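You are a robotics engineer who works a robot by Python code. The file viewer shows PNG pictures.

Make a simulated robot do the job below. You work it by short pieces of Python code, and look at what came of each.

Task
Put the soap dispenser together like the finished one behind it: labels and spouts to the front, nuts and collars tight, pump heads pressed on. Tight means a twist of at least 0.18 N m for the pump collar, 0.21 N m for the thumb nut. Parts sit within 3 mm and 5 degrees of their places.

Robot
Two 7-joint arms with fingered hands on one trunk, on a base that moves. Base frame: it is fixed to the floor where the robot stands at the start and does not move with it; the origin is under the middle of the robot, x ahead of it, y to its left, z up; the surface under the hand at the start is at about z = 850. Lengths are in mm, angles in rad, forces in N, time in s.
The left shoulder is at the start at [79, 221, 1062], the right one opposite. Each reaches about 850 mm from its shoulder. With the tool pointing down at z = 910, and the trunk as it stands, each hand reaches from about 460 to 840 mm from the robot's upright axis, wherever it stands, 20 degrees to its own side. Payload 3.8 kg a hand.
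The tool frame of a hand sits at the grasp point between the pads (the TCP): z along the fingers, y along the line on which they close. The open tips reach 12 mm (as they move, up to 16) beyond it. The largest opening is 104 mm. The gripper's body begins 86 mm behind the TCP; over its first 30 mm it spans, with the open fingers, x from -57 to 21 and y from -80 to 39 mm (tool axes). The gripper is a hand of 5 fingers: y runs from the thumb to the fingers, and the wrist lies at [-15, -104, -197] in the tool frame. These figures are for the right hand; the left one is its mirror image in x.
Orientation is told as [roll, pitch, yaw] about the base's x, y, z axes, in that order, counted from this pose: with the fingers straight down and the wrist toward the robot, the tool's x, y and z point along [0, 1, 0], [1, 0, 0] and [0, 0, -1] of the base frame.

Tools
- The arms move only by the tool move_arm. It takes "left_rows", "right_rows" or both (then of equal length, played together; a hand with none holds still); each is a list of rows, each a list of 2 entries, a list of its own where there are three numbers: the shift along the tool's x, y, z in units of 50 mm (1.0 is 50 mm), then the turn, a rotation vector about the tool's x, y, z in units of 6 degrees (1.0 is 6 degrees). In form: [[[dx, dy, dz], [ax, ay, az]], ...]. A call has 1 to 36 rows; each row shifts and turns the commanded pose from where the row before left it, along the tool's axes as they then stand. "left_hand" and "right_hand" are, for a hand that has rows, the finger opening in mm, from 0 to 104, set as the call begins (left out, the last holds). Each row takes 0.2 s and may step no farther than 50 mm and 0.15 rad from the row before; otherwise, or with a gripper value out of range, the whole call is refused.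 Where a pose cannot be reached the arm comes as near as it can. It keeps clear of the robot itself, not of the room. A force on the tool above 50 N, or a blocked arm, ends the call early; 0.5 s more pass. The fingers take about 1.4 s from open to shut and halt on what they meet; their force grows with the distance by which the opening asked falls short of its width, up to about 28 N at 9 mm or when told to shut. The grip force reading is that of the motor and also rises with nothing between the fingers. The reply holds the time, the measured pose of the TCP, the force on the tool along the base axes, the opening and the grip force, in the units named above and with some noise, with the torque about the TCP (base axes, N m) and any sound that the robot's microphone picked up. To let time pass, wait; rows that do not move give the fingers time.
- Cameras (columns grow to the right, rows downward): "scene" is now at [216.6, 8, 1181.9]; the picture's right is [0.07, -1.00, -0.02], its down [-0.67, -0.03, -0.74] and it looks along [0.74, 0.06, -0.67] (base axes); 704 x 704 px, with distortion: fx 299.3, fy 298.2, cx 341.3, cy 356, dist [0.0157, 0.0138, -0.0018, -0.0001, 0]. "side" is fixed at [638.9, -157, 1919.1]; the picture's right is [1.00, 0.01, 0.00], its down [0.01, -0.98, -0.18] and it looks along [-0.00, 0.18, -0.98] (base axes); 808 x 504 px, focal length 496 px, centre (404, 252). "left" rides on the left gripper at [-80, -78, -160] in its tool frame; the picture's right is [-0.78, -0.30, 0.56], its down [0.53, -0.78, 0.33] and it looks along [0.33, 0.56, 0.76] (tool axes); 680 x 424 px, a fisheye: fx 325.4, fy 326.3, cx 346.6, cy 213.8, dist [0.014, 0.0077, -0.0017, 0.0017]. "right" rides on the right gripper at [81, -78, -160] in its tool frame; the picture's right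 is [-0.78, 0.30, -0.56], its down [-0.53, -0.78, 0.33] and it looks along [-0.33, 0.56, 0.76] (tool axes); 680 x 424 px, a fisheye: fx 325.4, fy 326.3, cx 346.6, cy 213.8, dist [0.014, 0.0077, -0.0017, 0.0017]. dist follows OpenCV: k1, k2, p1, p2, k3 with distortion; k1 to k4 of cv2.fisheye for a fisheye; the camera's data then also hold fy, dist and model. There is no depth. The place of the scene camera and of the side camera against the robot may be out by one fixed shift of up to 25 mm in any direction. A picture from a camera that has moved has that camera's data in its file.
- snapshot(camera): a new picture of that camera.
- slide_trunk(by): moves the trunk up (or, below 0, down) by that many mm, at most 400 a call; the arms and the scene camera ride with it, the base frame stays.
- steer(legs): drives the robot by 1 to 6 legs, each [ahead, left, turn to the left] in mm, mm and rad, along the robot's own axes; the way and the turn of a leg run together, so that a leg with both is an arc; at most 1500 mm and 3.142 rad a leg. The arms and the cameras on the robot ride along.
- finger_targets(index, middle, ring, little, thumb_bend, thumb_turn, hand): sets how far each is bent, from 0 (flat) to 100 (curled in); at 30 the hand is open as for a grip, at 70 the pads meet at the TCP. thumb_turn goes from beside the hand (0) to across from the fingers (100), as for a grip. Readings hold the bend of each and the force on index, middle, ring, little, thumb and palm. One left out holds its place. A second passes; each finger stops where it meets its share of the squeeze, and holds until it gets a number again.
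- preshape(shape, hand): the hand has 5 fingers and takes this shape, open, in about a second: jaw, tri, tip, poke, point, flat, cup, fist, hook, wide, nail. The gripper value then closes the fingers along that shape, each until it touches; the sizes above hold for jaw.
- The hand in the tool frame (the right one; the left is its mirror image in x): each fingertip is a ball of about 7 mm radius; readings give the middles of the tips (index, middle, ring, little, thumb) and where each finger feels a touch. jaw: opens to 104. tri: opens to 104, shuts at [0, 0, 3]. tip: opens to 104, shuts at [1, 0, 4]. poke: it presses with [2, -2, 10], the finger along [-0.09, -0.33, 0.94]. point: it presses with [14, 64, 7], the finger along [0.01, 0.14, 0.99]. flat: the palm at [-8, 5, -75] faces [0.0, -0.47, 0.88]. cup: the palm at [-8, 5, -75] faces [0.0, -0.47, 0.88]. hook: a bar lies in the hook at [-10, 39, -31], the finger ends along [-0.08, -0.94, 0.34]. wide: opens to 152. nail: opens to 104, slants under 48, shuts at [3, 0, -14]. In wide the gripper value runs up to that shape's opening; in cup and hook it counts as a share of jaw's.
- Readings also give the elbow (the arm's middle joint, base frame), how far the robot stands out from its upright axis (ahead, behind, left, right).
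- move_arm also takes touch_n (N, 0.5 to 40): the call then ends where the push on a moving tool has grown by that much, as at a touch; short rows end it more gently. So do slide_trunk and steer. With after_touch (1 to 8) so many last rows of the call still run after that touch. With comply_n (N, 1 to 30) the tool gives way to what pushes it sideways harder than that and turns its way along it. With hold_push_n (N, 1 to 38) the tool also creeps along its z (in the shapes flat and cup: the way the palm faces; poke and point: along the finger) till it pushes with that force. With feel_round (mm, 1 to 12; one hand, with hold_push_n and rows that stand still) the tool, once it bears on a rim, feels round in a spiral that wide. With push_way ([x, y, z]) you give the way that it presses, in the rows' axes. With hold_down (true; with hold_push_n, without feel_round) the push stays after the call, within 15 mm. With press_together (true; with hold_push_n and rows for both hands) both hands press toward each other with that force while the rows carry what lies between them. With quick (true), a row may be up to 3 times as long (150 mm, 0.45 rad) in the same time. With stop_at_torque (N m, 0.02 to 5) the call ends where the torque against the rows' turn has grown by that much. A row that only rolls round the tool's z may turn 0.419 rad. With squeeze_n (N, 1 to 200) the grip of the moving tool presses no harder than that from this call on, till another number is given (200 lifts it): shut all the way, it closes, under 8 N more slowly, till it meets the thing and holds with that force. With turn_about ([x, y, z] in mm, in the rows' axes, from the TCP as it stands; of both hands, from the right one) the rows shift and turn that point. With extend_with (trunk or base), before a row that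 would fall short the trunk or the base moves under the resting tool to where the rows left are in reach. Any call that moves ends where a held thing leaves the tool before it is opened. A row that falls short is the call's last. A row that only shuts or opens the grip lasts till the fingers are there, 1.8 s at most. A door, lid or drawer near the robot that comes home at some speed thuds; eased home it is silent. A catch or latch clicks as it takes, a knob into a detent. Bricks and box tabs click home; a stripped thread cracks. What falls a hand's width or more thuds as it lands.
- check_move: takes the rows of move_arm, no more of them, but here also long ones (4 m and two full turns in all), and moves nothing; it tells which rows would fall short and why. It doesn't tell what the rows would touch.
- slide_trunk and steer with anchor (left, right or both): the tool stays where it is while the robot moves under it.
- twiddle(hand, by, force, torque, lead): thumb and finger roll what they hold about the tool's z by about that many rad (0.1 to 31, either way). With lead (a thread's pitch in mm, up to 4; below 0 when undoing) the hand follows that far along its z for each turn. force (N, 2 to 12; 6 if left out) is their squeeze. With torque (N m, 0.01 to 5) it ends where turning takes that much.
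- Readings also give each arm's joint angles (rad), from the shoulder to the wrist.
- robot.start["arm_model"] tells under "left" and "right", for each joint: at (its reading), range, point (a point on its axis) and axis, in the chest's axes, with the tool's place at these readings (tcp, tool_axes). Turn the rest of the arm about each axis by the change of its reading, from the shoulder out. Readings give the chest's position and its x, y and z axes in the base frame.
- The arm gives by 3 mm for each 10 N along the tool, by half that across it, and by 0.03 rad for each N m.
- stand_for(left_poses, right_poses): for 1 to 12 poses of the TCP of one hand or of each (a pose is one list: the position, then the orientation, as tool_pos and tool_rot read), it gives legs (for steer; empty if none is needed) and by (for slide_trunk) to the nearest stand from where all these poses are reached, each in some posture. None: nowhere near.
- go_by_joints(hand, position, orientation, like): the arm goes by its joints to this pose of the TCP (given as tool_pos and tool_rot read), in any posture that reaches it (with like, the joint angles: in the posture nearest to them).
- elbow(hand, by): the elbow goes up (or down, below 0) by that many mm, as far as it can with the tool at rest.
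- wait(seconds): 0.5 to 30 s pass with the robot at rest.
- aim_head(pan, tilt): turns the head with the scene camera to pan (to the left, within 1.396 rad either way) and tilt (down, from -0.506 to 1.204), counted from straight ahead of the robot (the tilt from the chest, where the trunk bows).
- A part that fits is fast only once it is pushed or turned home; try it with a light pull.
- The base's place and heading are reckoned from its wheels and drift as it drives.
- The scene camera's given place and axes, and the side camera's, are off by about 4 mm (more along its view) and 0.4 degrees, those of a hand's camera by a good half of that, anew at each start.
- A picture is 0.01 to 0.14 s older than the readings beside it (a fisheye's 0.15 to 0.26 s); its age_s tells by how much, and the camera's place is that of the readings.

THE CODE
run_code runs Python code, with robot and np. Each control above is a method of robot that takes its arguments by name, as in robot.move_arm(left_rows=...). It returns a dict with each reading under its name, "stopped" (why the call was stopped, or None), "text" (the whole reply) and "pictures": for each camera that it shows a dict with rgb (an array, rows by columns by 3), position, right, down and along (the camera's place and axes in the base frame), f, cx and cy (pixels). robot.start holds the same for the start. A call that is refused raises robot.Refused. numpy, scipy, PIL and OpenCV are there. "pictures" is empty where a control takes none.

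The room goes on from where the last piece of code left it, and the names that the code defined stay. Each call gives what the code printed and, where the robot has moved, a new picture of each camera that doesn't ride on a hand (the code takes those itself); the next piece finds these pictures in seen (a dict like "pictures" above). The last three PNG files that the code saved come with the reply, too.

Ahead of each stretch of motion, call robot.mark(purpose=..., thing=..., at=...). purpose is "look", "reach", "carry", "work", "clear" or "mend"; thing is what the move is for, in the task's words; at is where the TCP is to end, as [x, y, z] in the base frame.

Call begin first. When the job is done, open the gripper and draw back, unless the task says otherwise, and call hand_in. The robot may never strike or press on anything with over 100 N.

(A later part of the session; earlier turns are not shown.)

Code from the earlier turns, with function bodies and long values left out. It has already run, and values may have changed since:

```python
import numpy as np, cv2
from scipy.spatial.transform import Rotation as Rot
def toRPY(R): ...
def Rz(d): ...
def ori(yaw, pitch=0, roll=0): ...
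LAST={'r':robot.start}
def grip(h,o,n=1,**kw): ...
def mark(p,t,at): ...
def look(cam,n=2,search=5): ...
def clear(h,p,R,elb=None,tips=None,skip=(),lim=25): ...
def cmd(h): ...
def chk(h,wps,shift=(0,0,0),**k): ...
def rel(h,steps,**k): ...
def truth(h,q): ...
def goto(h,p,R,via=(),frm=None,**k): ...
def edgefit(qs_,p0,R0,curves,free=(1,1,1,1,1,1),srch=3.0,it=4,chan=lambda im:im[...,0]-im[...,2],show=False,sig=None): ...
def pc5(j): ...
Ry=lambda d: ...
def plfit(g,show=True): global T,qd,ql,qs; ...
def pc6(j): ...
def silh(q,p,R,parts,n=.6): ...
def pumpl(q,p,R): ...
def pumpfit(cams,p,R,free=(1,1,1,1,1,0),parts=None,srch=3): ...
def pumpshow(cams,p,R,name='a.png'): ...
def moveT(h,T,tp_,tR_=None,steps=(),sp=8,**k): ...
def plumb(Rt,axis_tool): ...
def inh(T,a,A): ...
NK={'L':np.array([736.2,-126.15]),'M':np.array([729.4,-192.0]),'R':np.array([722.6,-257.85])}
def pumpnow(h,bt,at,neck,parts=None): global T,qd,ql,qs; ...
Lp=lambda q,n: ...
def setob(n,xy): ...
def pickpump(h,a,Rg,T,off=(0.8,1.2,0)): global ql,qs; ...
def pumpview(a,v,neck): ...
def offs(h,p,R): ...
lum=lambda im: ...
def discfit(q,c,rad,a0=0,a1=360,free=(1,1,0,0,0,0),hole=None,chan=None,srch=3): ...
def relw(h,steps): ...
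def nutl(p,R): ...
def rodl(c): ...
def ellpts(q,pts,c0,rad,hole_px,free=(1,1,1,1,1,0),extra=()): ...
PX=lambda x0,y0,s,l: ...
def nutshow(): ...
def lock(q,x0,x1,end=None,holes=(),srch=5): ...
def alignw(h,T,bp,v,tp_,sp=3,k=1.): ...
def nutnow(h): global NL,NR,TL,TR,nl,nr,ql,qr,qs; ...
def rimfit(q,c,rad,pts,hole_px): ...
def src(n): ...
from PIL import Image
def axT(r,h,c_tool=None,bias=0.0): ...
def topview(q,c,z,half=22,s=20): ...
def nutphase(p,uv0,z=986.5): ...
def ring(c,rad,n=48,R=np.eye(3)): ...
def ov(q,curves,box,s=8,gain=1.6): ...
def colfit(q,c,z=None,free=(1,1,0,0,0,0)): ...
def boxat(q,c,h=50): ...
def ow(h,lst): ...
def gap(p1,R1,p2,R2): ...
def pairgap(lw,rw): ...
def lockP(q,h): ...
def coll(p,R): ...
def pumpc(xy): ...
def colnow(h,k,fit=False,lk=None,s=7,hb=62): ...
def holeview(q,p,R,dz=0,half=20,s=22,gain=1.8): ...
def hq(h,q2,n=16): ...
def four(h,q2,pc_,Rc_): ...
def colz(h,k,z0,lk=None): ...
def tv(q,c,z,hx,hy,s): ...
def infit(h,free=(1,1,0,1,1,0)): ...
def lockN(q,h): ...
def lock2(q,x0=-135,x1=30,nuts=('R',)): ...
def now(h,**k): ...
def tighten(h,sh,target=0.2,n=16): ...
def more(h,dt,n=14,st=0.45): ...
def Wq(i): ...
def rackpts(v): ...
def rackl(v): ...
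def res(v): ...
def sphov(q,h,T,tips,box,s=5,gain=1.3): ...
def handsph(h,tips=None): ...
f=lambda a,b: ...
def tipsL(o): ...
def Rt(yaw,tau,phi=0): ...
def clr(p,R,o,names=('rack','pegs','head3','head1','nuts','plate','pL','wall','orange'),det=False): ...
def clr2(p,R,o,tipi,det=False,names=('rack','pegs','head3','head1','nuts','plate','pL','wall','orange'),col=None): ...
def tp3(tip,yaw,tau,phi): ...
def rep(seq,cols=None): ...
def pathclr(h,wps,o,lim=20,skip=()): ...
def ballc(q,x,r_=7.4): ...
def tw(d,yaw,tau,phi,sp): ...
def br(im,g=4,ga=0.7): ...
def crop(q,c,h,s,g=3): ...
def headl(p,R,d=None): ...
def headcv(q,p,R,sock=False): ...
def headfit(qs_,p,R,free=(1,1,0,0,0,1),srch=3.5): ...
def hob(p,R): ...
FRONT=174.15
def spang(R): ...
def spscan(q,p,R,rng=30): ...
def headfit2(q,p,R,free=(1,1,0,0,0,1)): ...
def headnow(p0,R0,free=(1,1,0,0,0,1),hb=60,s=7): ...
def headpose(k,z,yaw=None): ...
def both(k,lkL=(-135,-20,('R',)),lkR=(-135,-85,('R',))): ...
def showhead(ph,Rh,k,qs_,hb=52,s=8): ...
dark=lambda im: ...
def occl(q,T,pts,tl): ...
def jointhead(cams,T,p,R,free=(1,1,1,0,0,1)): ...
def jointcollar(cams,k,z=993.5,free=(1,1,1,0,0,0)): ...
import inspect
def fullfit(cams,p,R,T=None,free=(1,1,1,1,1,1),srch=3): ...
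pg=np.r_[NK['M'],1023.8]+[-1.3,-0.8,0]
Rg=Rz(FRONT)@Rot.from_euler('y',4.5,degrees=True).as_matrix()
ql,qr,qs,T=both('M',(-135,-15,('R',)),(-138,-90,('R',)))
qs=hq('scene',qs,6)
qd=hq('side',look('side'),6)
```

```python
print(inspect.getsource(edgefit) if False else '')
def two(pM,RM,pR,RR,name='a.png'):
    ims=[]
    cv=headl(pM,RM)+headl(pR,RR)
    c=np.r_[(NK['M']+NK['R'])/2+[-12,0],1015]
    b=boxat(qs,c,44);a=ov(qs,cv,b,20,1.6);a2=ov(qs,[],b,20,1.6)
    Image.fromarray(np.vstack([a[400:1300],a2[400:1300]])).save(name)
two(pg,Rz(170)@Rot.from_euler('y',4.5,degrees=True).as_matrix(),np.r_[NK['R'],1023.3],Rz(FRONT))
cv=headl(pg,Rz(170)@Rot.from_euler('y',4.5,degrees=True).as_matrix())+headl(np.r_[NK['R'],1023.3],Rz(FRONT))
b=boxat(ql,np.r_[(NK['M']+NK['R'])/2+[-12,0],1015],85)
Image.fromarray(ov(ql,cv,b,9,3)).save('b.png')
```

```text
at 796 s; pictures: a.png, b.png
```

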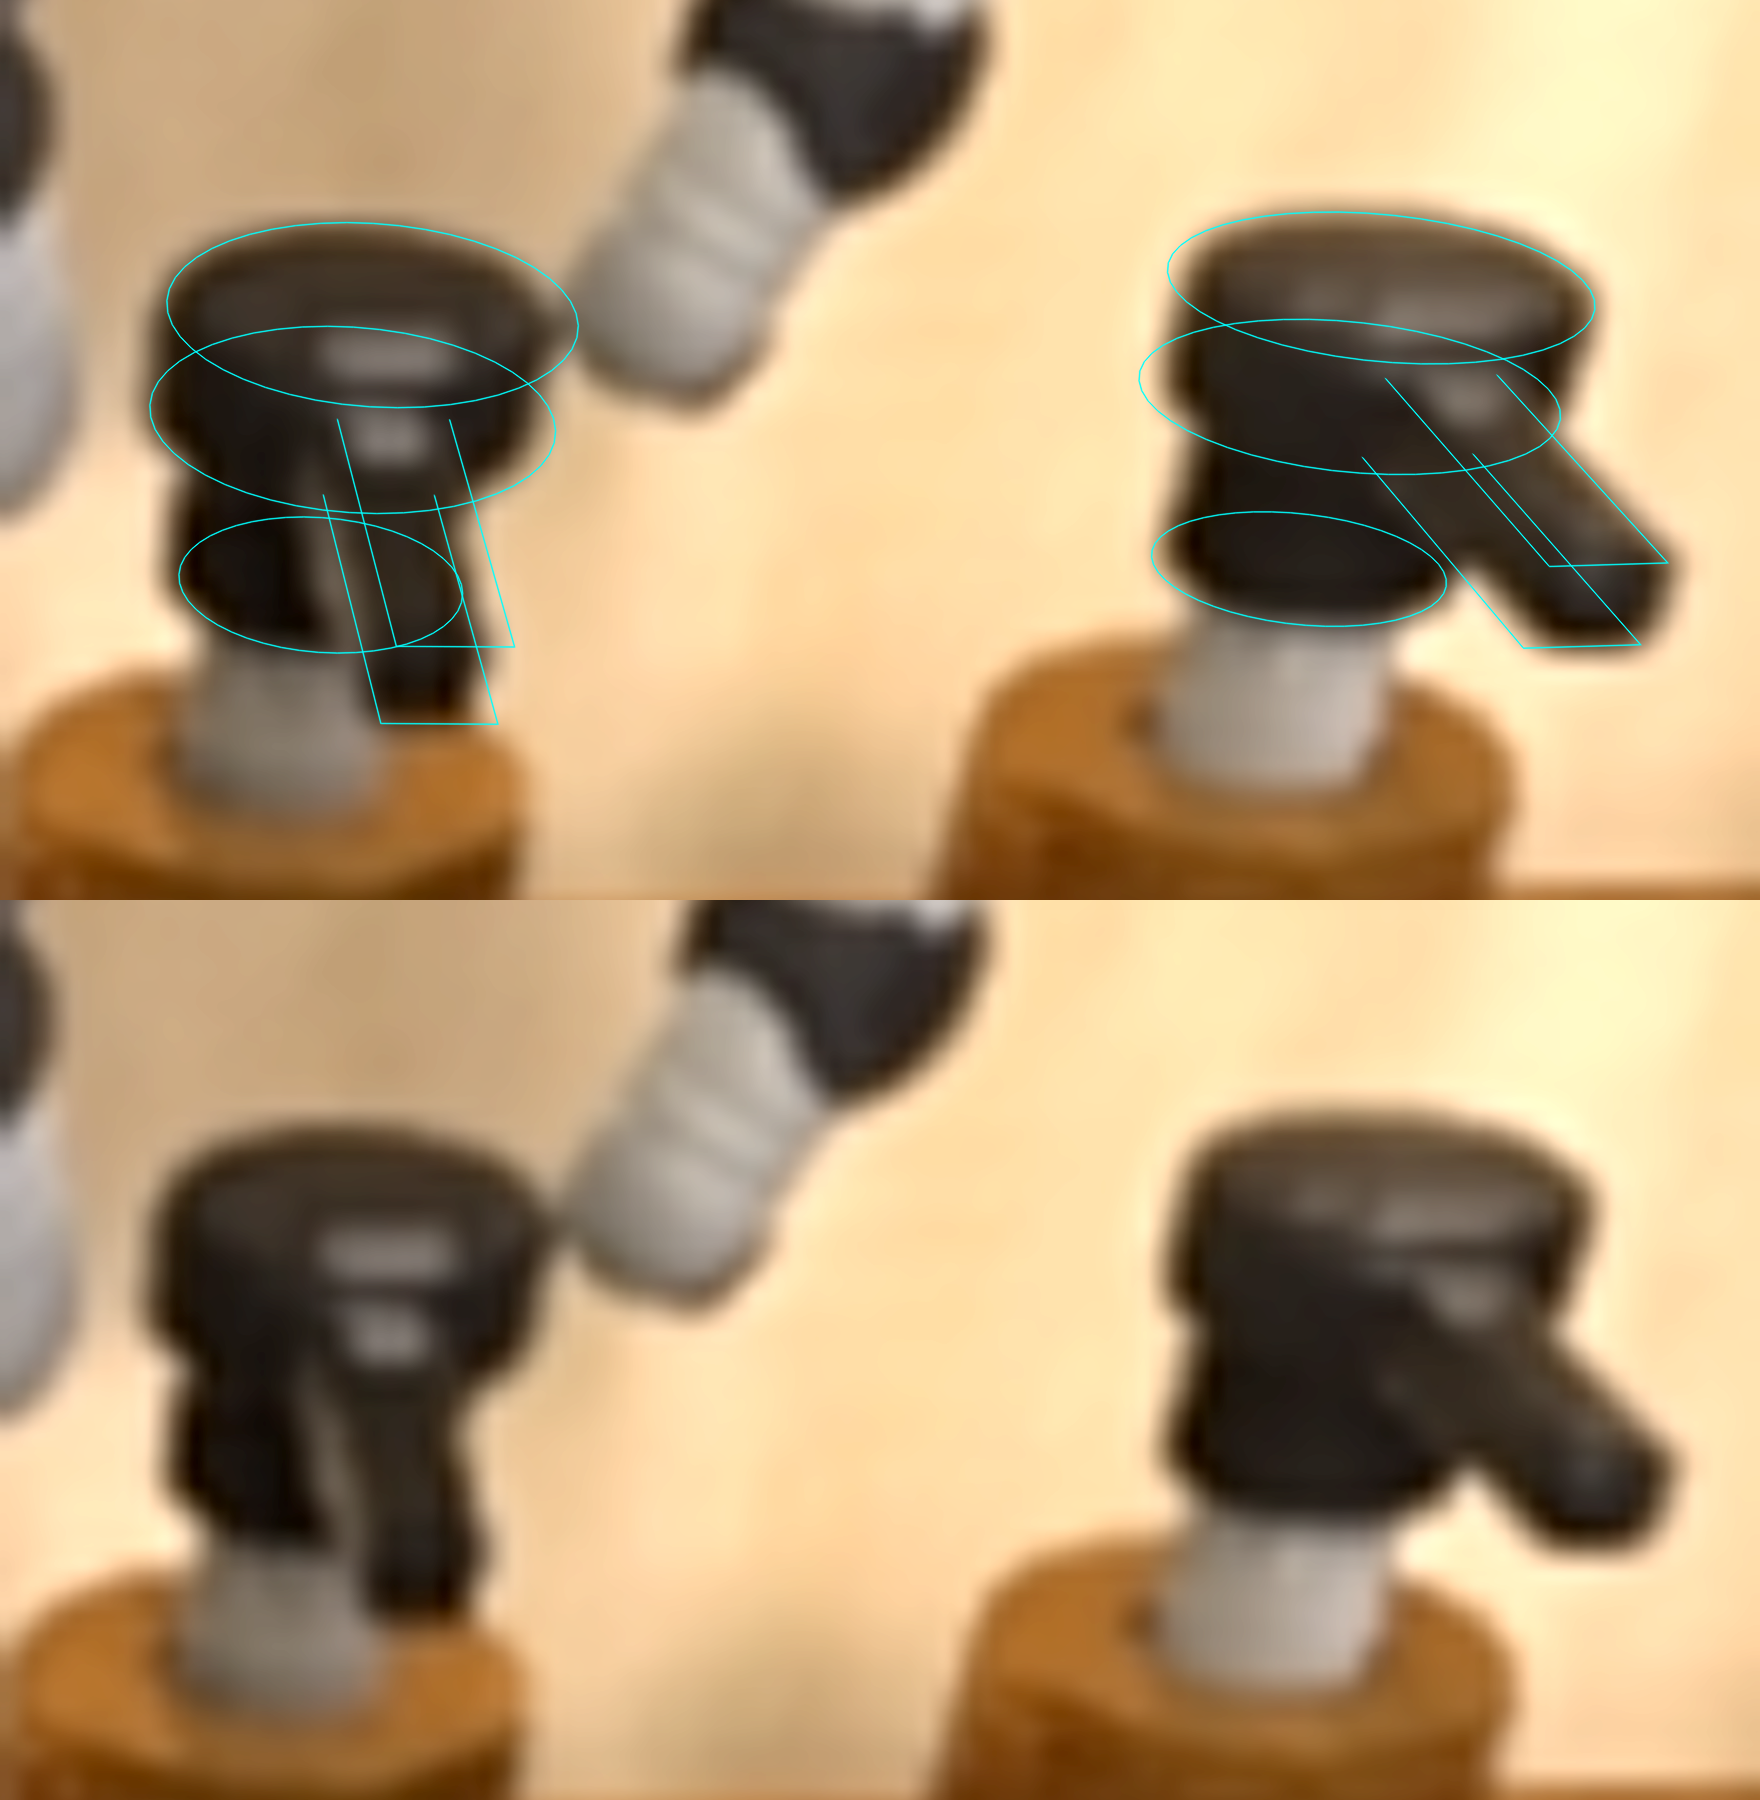

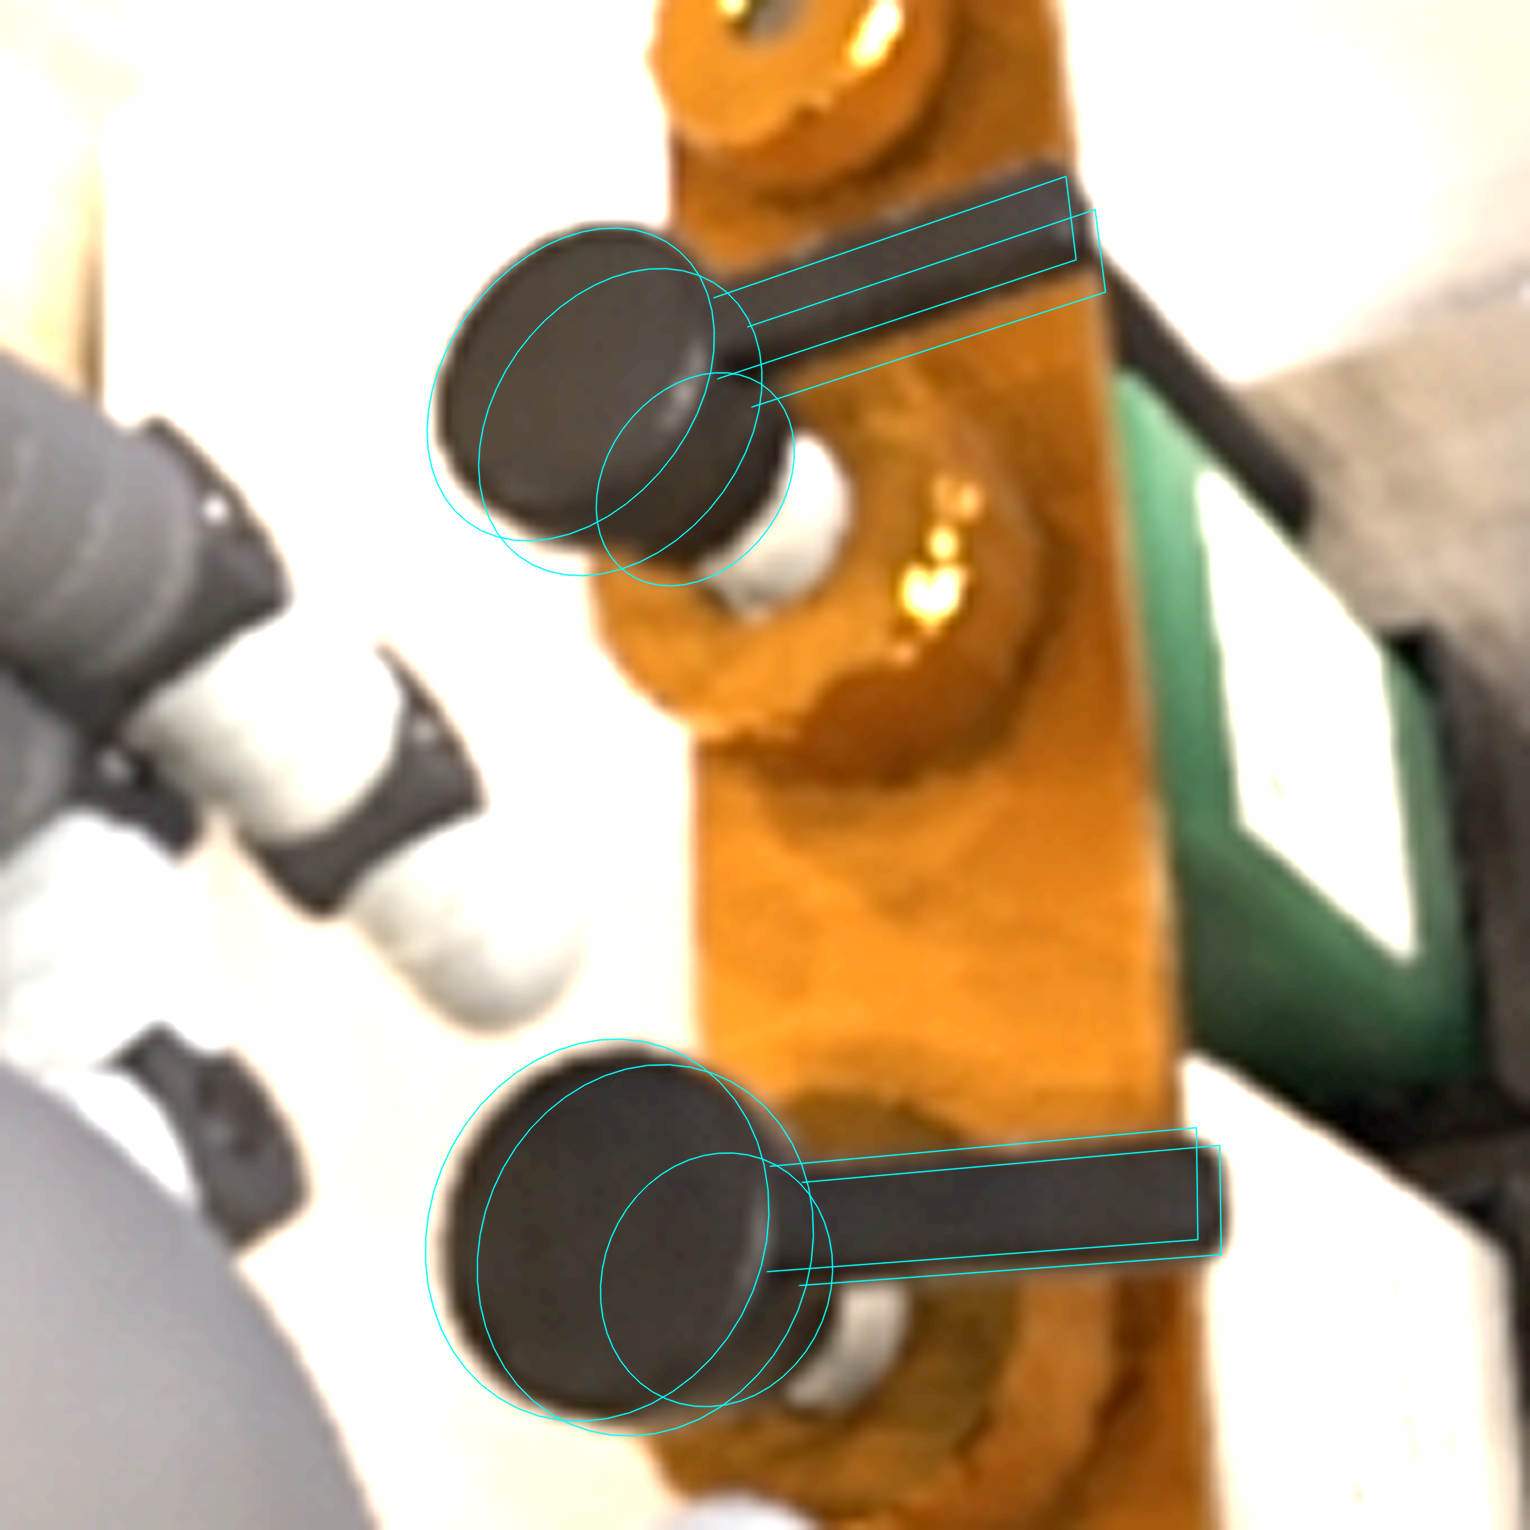

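```python
print(T[0],cmd('left')[0])
for yw in (-96,-92,-88):
    P=np.array([696.5,-189.5,1021.3]);R=ori(yw)
    print(yw,chk('left',ow('left',[(P,R),(P+[0,0,4],R),(P+[0,0,40],R)])))
    print(clear('left',P,R,None,tipsL(39),lim=25),clear('left',P,R,None,tipsL(7),lim=25))
print(LAST['r']['left_joints'] if 'left_joints' in LAST['r'] else LAST['r'].keys())
print([ (j['range']) for j in robot.start['arm_model']['left']['joints']] if 'joints' in robot.start['arm_model']['left'] else robot.start['arm_model']['left'].keys())
```

```text
[ 729.02 -192.31 1022.81] [ 732.43 -193.08 1022.2 ]
-96 every row is in reach | 
{'hR': (18.5, 25)} {'pM': (23.0, 41), 'cM': (20.7, 26)}
-92 every row is in reach | 
{'hR': (18.4, 25)} {'pM': (22.7, 26), 'cM': (20.3, 26)}
-88 every row is in reach | 
{'cM': (24.0, 26), 'hR': (18.5, 25)} {'pM': (22.0, 26), 'cM': (19.9, 26)}
dict_keys(['stopped', 'text', 't', 'left_tool_pos', 'left_tool_rot', 'left_force', 'left_mean force', 'left_torque', 'left_opening', 'left_grasp_force', 'left_shape', 'left_bend', 'left_finger forces', 'left_fingertips', 'left_joint angles', 'left_elbow', 'right_tool_pos', 'right_tool_rot', 'right_force', 'right_mean force', 'right_torque', 'right_opening', 'right_grasp_force', 'right_shape', 'right_bend', 'right_finger forces', 'right_fingertips', 'right_joint angles', 'right_elbow', "left joints allow a turn about the tool's z of", 'trunk travel left (down, up)', 'robot x, y, heading', 'stands out', 'chest position', 'chest axes', 'head pan, tilt', 'pictures'])
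dict_keys(['at', 'range', 'point', 'axis', 'slides', 'tcp', 'tool_axes'])
at 796 s; pictures: scene, side
```

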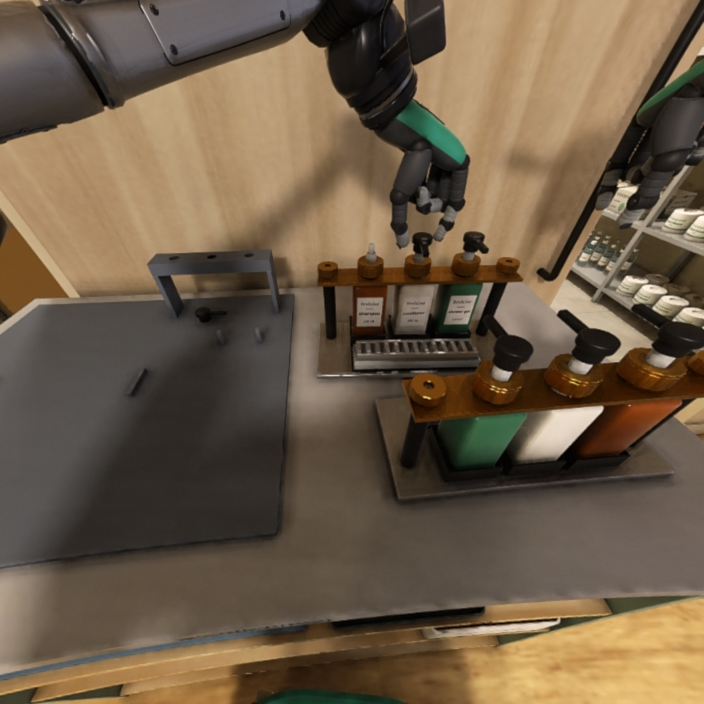

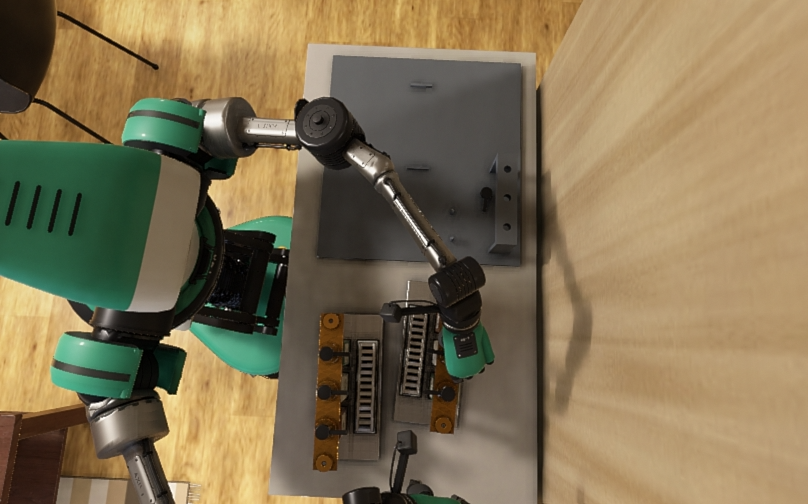

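```python
mark('mend','pump head',[696.5,-189.5,1021.3])
r=goto('left',(697,-189.3,1021.3),ori(-96),frm=T,sp=9,w=0.08)
ql,qr,qs,T=both('M',(-135,-15,('R',)),(-138,-90,('R',)))
print(T[0],np.degrees(toRPY(T[1])))
qs=hq('scene',qs,6);qd=hq('side',look('side'),6)
Rg=Rz(170)@Rot.from_euler('y',4,degrees=True).as_matrix();pg=np.r_[NK['M']+np.array([-1.7,0]),1023.4]
showhead(pg,Rg,'M',[ql,qr,qs,qd],hb=84,s=5)
```

```text
t 798.4 stopped: None
left [697.3, -189.3, 1021.9] [  0.5   0.3 -95.3] F [0.1, -0.2, -0.5] T [0.0, 0.0, 0.02] open 39.5 grip 0.0 [0.1, 0.0, 0.0, 0.0, 0.1, 0.0]
left joints allow a turn about the tool's z of: [0.349, -2.443]
exact [ 697.41 -189.46 1021.34] [  0.47   0.22 -95.44] elbow [522.4, 161.8, 1134.8]
left 350 3 marks, px 0.27 nz [ 0.03  0.21 -0.47] [ 0.03 -0.    0.07]
right 351 4 marks, px 1.95 nz [0.14 0.53 0.66] [ 0.02 -0.    0.01]
scene 352 10 marks, px 0.27 nz [-0.34 -0.1   0.38] [ 0.03  0.02 -0.01]
edgefit [ 729.67 -190.26  972.  ] [ 0.    0.   84.15] n 72 med px 0.26
edgefit [ 729.17 -192.57  972.  ] [ 0.    0.   84.15] n 103 med px 0.3
[ 697.27 -191.26 1020.27] [  0.47   0.19 -95.47]
at 798 s; pictures: scene, side, a.png
```

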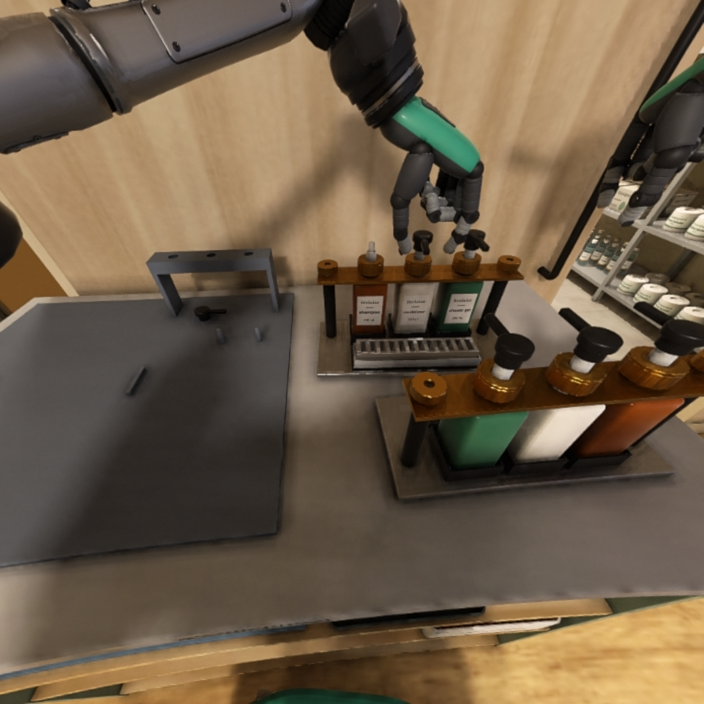

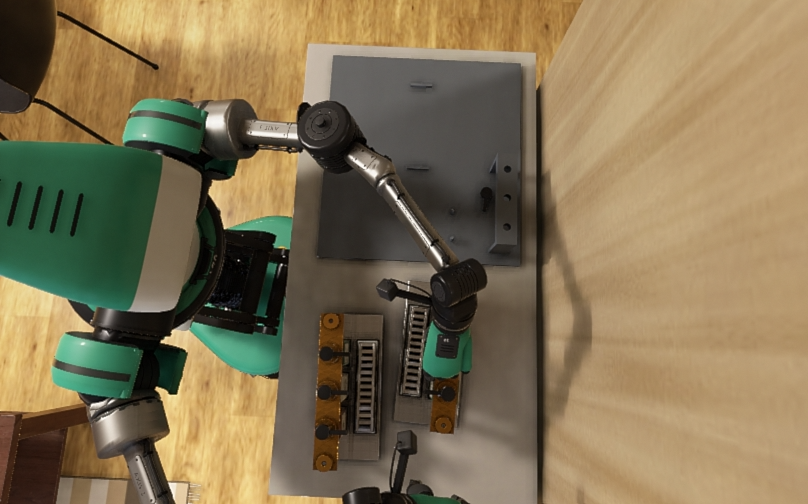

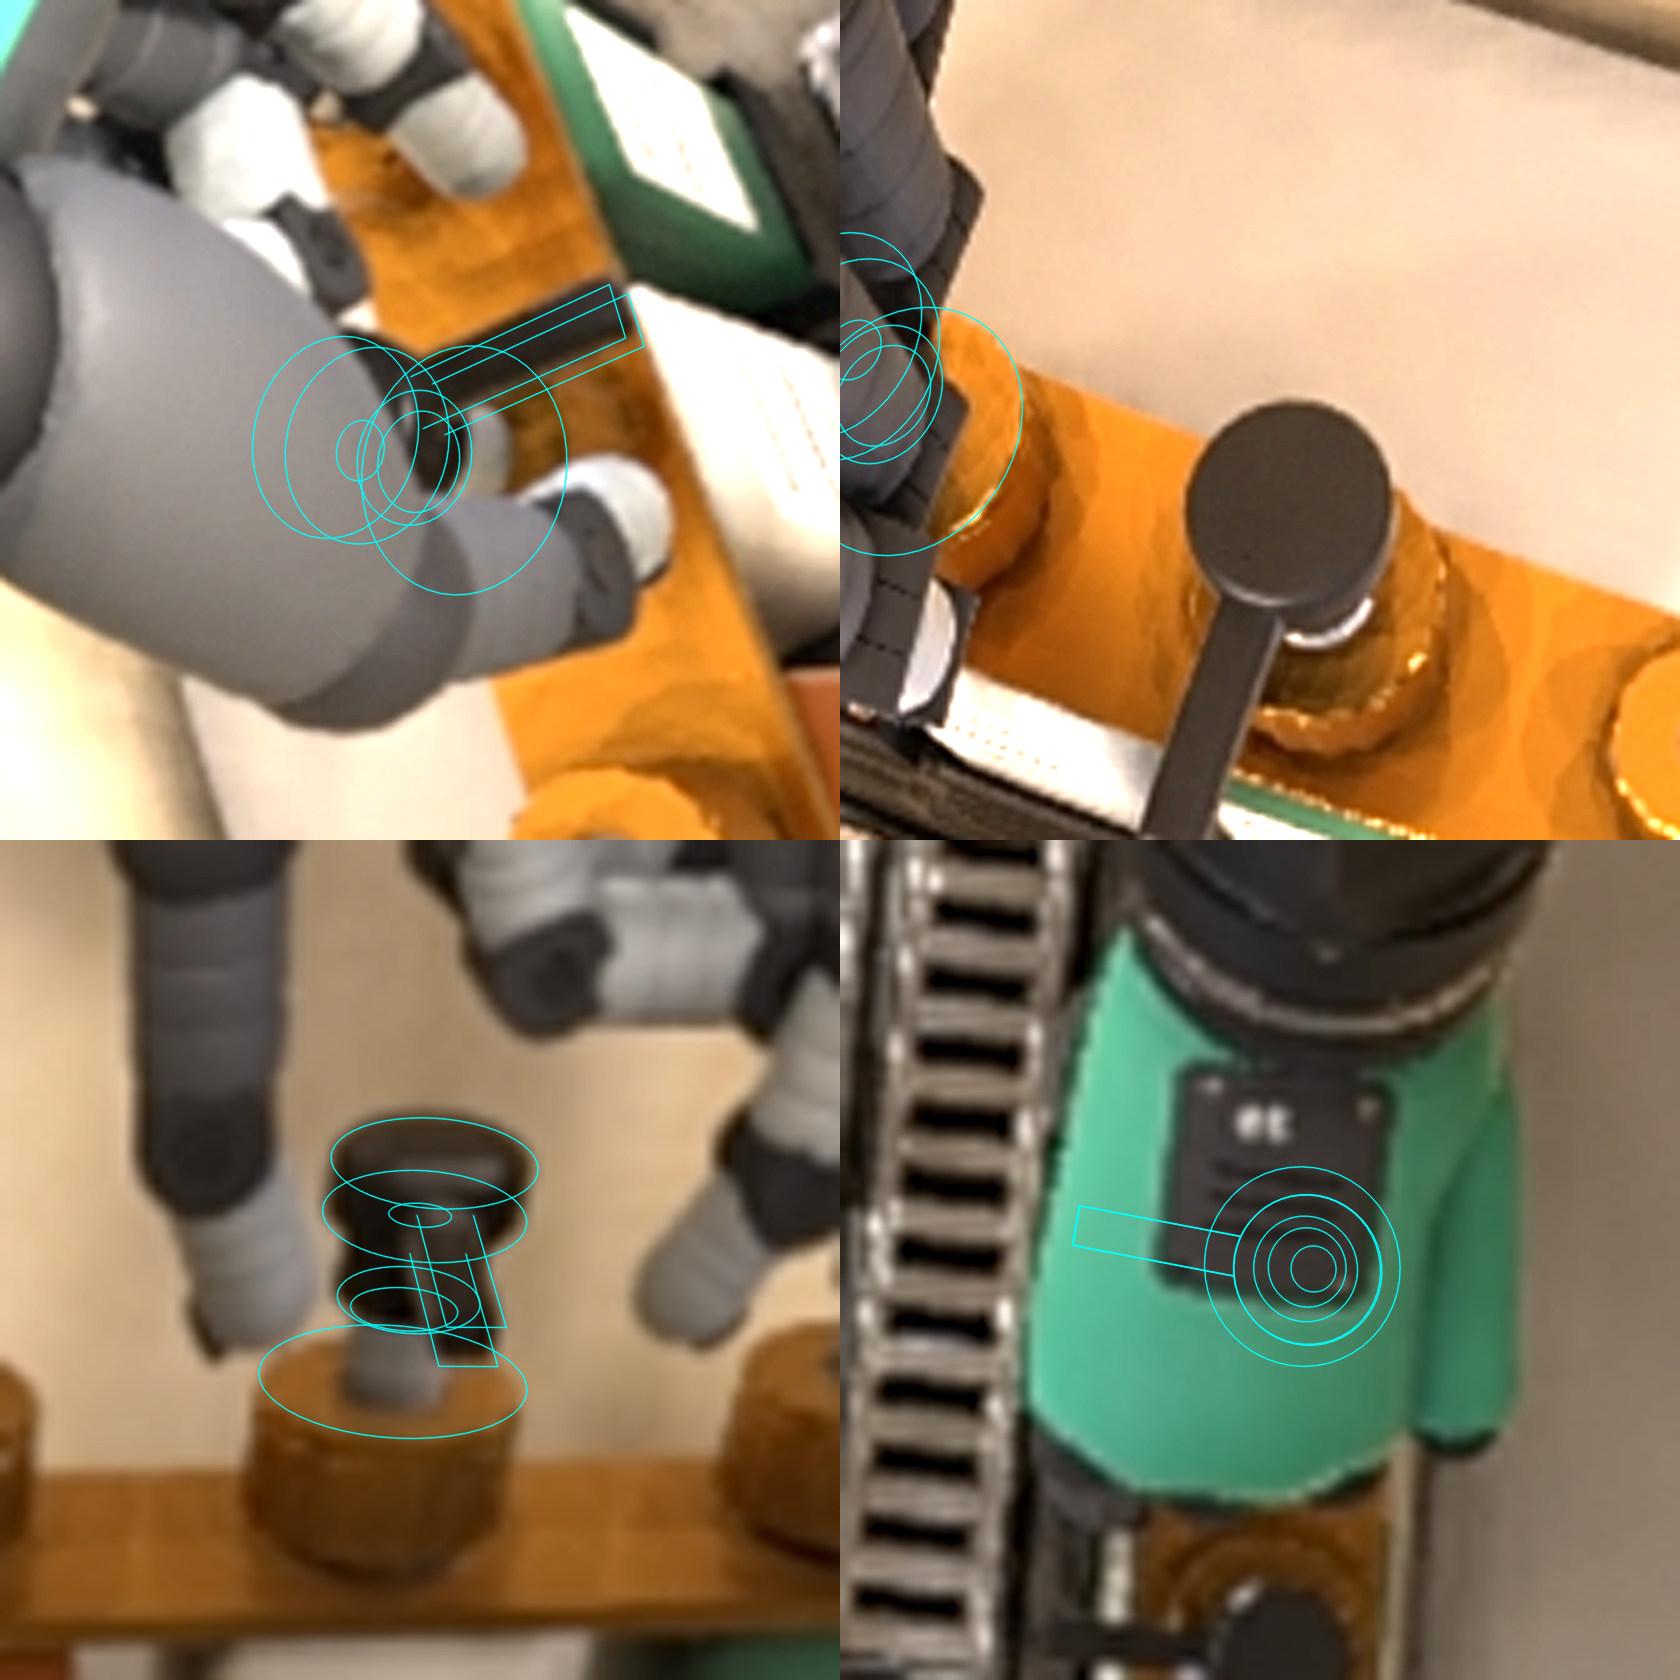

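```python
r=rel('left',[((0,0,-1.0),0,1)],opening=0,squeeze_n=4,hold=10)
def seeM(k='M',pg=None,Rg=None,hb=84,s=5):
    global ql,qr,qs,qd,T
    ql=look('left');T=truth('left',ql);ql=hq('left',ql,6);qr=hq('right',look('right'),4);qs=hq('scene',look('scene'),8);qd=hq('side',look('side'),4)
    pg=np.r_[NK[k],1023.3] if pg is None else pg;Rg=Rz(FRONT) if Rg is None else Rg
    cv=headl(pg,Rg)+[ring((*NK[k],993.7),17.8)]
    b=boxat(qs,np.r_[NK[k]+np.array([-12,0]),1012],22);A=np.vstack([ov(qs,cv,b,19,1.6),ov(qs,[],b,19,1.6)])
    b=boxat(ql,np.r_[NK[k]+np.array([-18,0]),1018],59);B=np.vstack([ov(ql,cv,b,7,2.6),ov(ql,[],b,7,2.6)])
    h=min(A.shape[0],B.shape[0]);Image.fromarray(np.hstack([A[:h],B[:h]])).save('a.png')
    print(LAST['r']['left_fingertips'],T[0])
seeM()
```

```text
t 803.0 stopped: None
left [697.7, -189.9, 1019.4] [  0.5   0.3 -95.3] F [-0.5, -0.6, 0.9] T [0.02, -0.01, -0.01] open 0.2 grip 4.0 [5.0, 0.0, 0.1, 0.0, 4.8, 0.0]
left joints allow a turn about the tool's z of: [0.349, -2.443]
exact [ 697.97 -189.87 1019.42] [  0.5    0.24 -95.36] elbow [521.9, 164.3, 1134.5]
left 354 3 marks, px 0.49 nz [-0.82  0.83 -0.48] [0.06 0.04 0.02]
right 355 4 marks, px 1.82 nz [-0.11  0.38  0.55] [0.01 0.   0.02]
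scene 356 10 marks, px 0.33 nz [-0.29 -0.09  0.27] [ 0.03  0.02 -0.01]
[[-1.2, 6.0, 4.7], [9.4, -3.9, -54.9], [25.8, -6.3, -62.5], [35.5, -6.5, -67.8], [0.1, -13.5, 2.7]] [ 697.35 -188.8  1018.82]
at 803 s; pictures: scene, side, a.png
```

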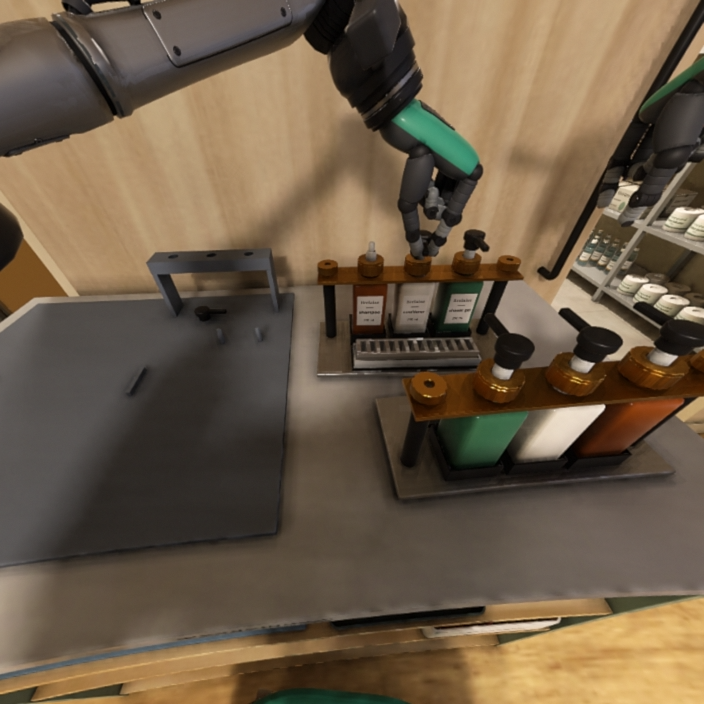

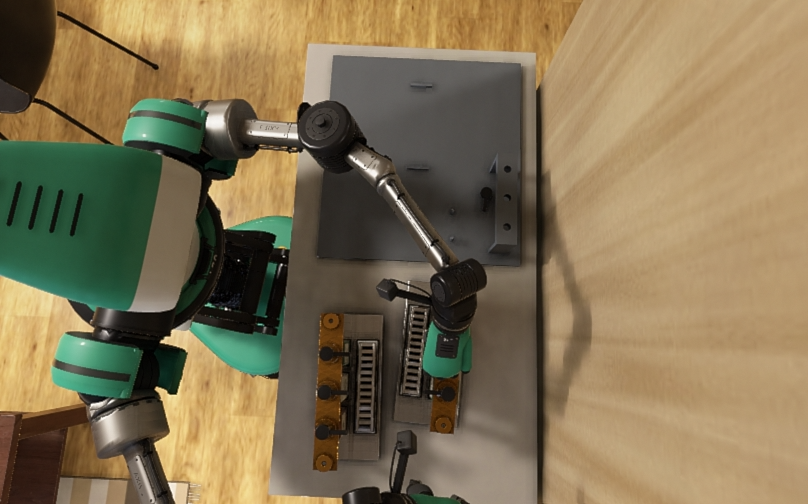

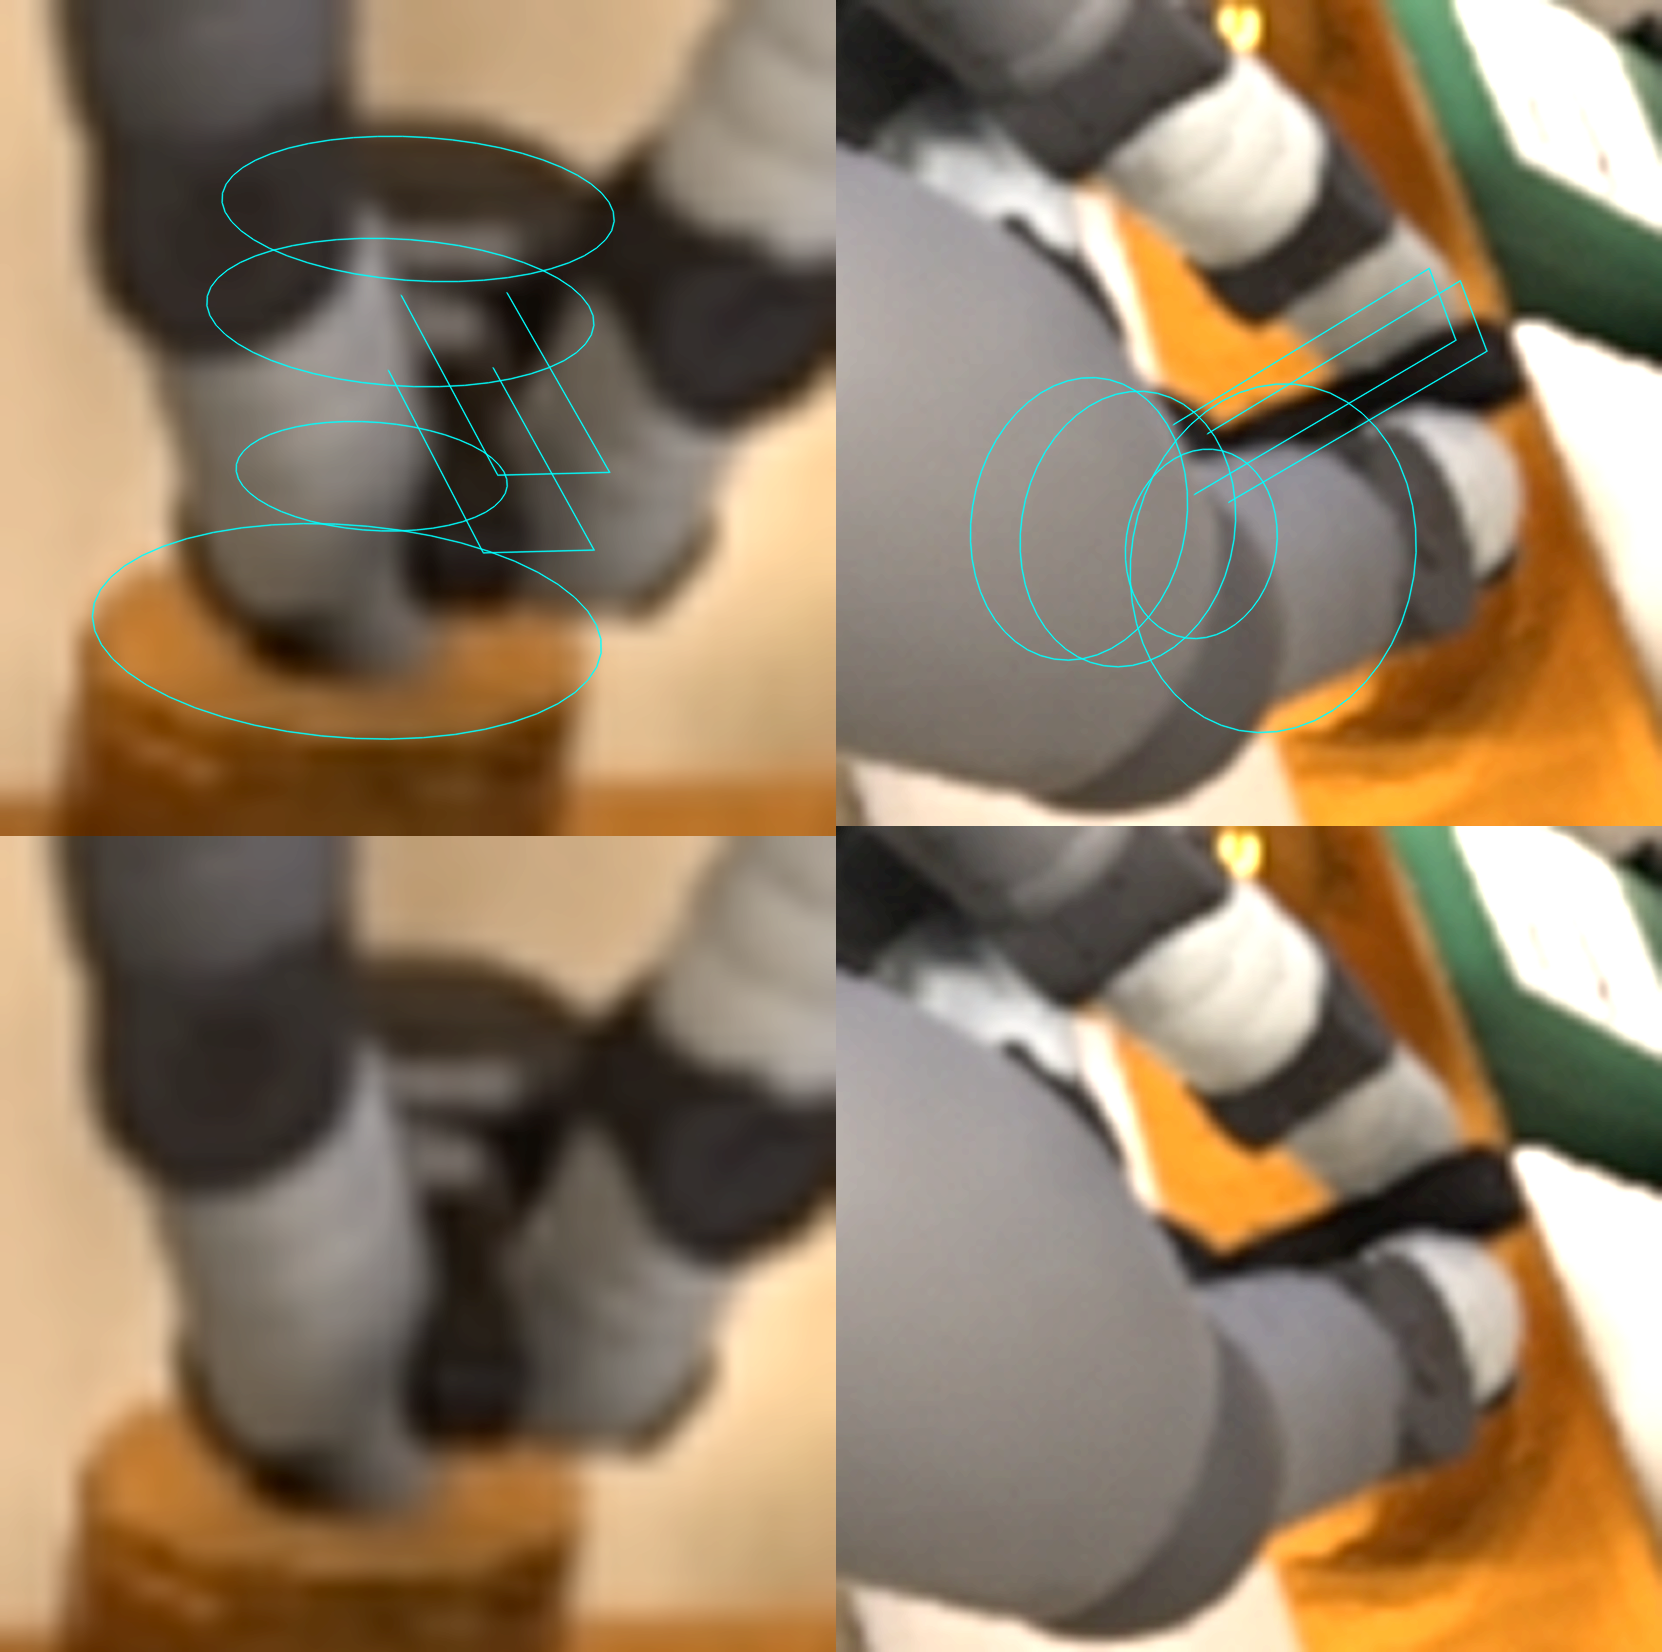

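```python
r=rel('left',[((0.5,-3.2,2.6),0,0.7)],touch_n=3,hold=2)
seeM()
```

```text
t 805.2 stopped: None
left [698.1, -190.7, 1023.1] [  0.5   0.3 -95.3] F [-0.2, 0.8, -0.2] T [0.0, 0.02, -0.03] open 0.2 grip 3.8 [4.6, 0.0, 0.0, 0.0, 4.9, 0.0]
left joints allow a turn about the tool's z of: [0.349, -2.443]
exact [ 698.85 -190.69 1022.62] [  0.5    0.27 -95.38] elbow [519.2, 158.3, 1135.5]
left 358 3 marks, px 0.55 nz [-1.36 -0.02 -0.5 ] [0.03 0.07 0.06]
right 359 4 marks, px 1.92 nz [0.27 0.44 0.64] [ 0.01 -0.01  0.01]
scene 360 10 marks, px 0.30 nz [-0.08  0.01  0.31] [ 0.01  0.03 -0.01]
[[-1.2, 6.0, 4.7], [9.4, -3.9, -54.9], [25.8, -6.3, -62.5], [35.5, -6.5, -67.8], [0.1, -13.5, 2.7]] [ 698.12 -190.55 1021.52]
at 805 s; pictures: scene, side, a.png
```

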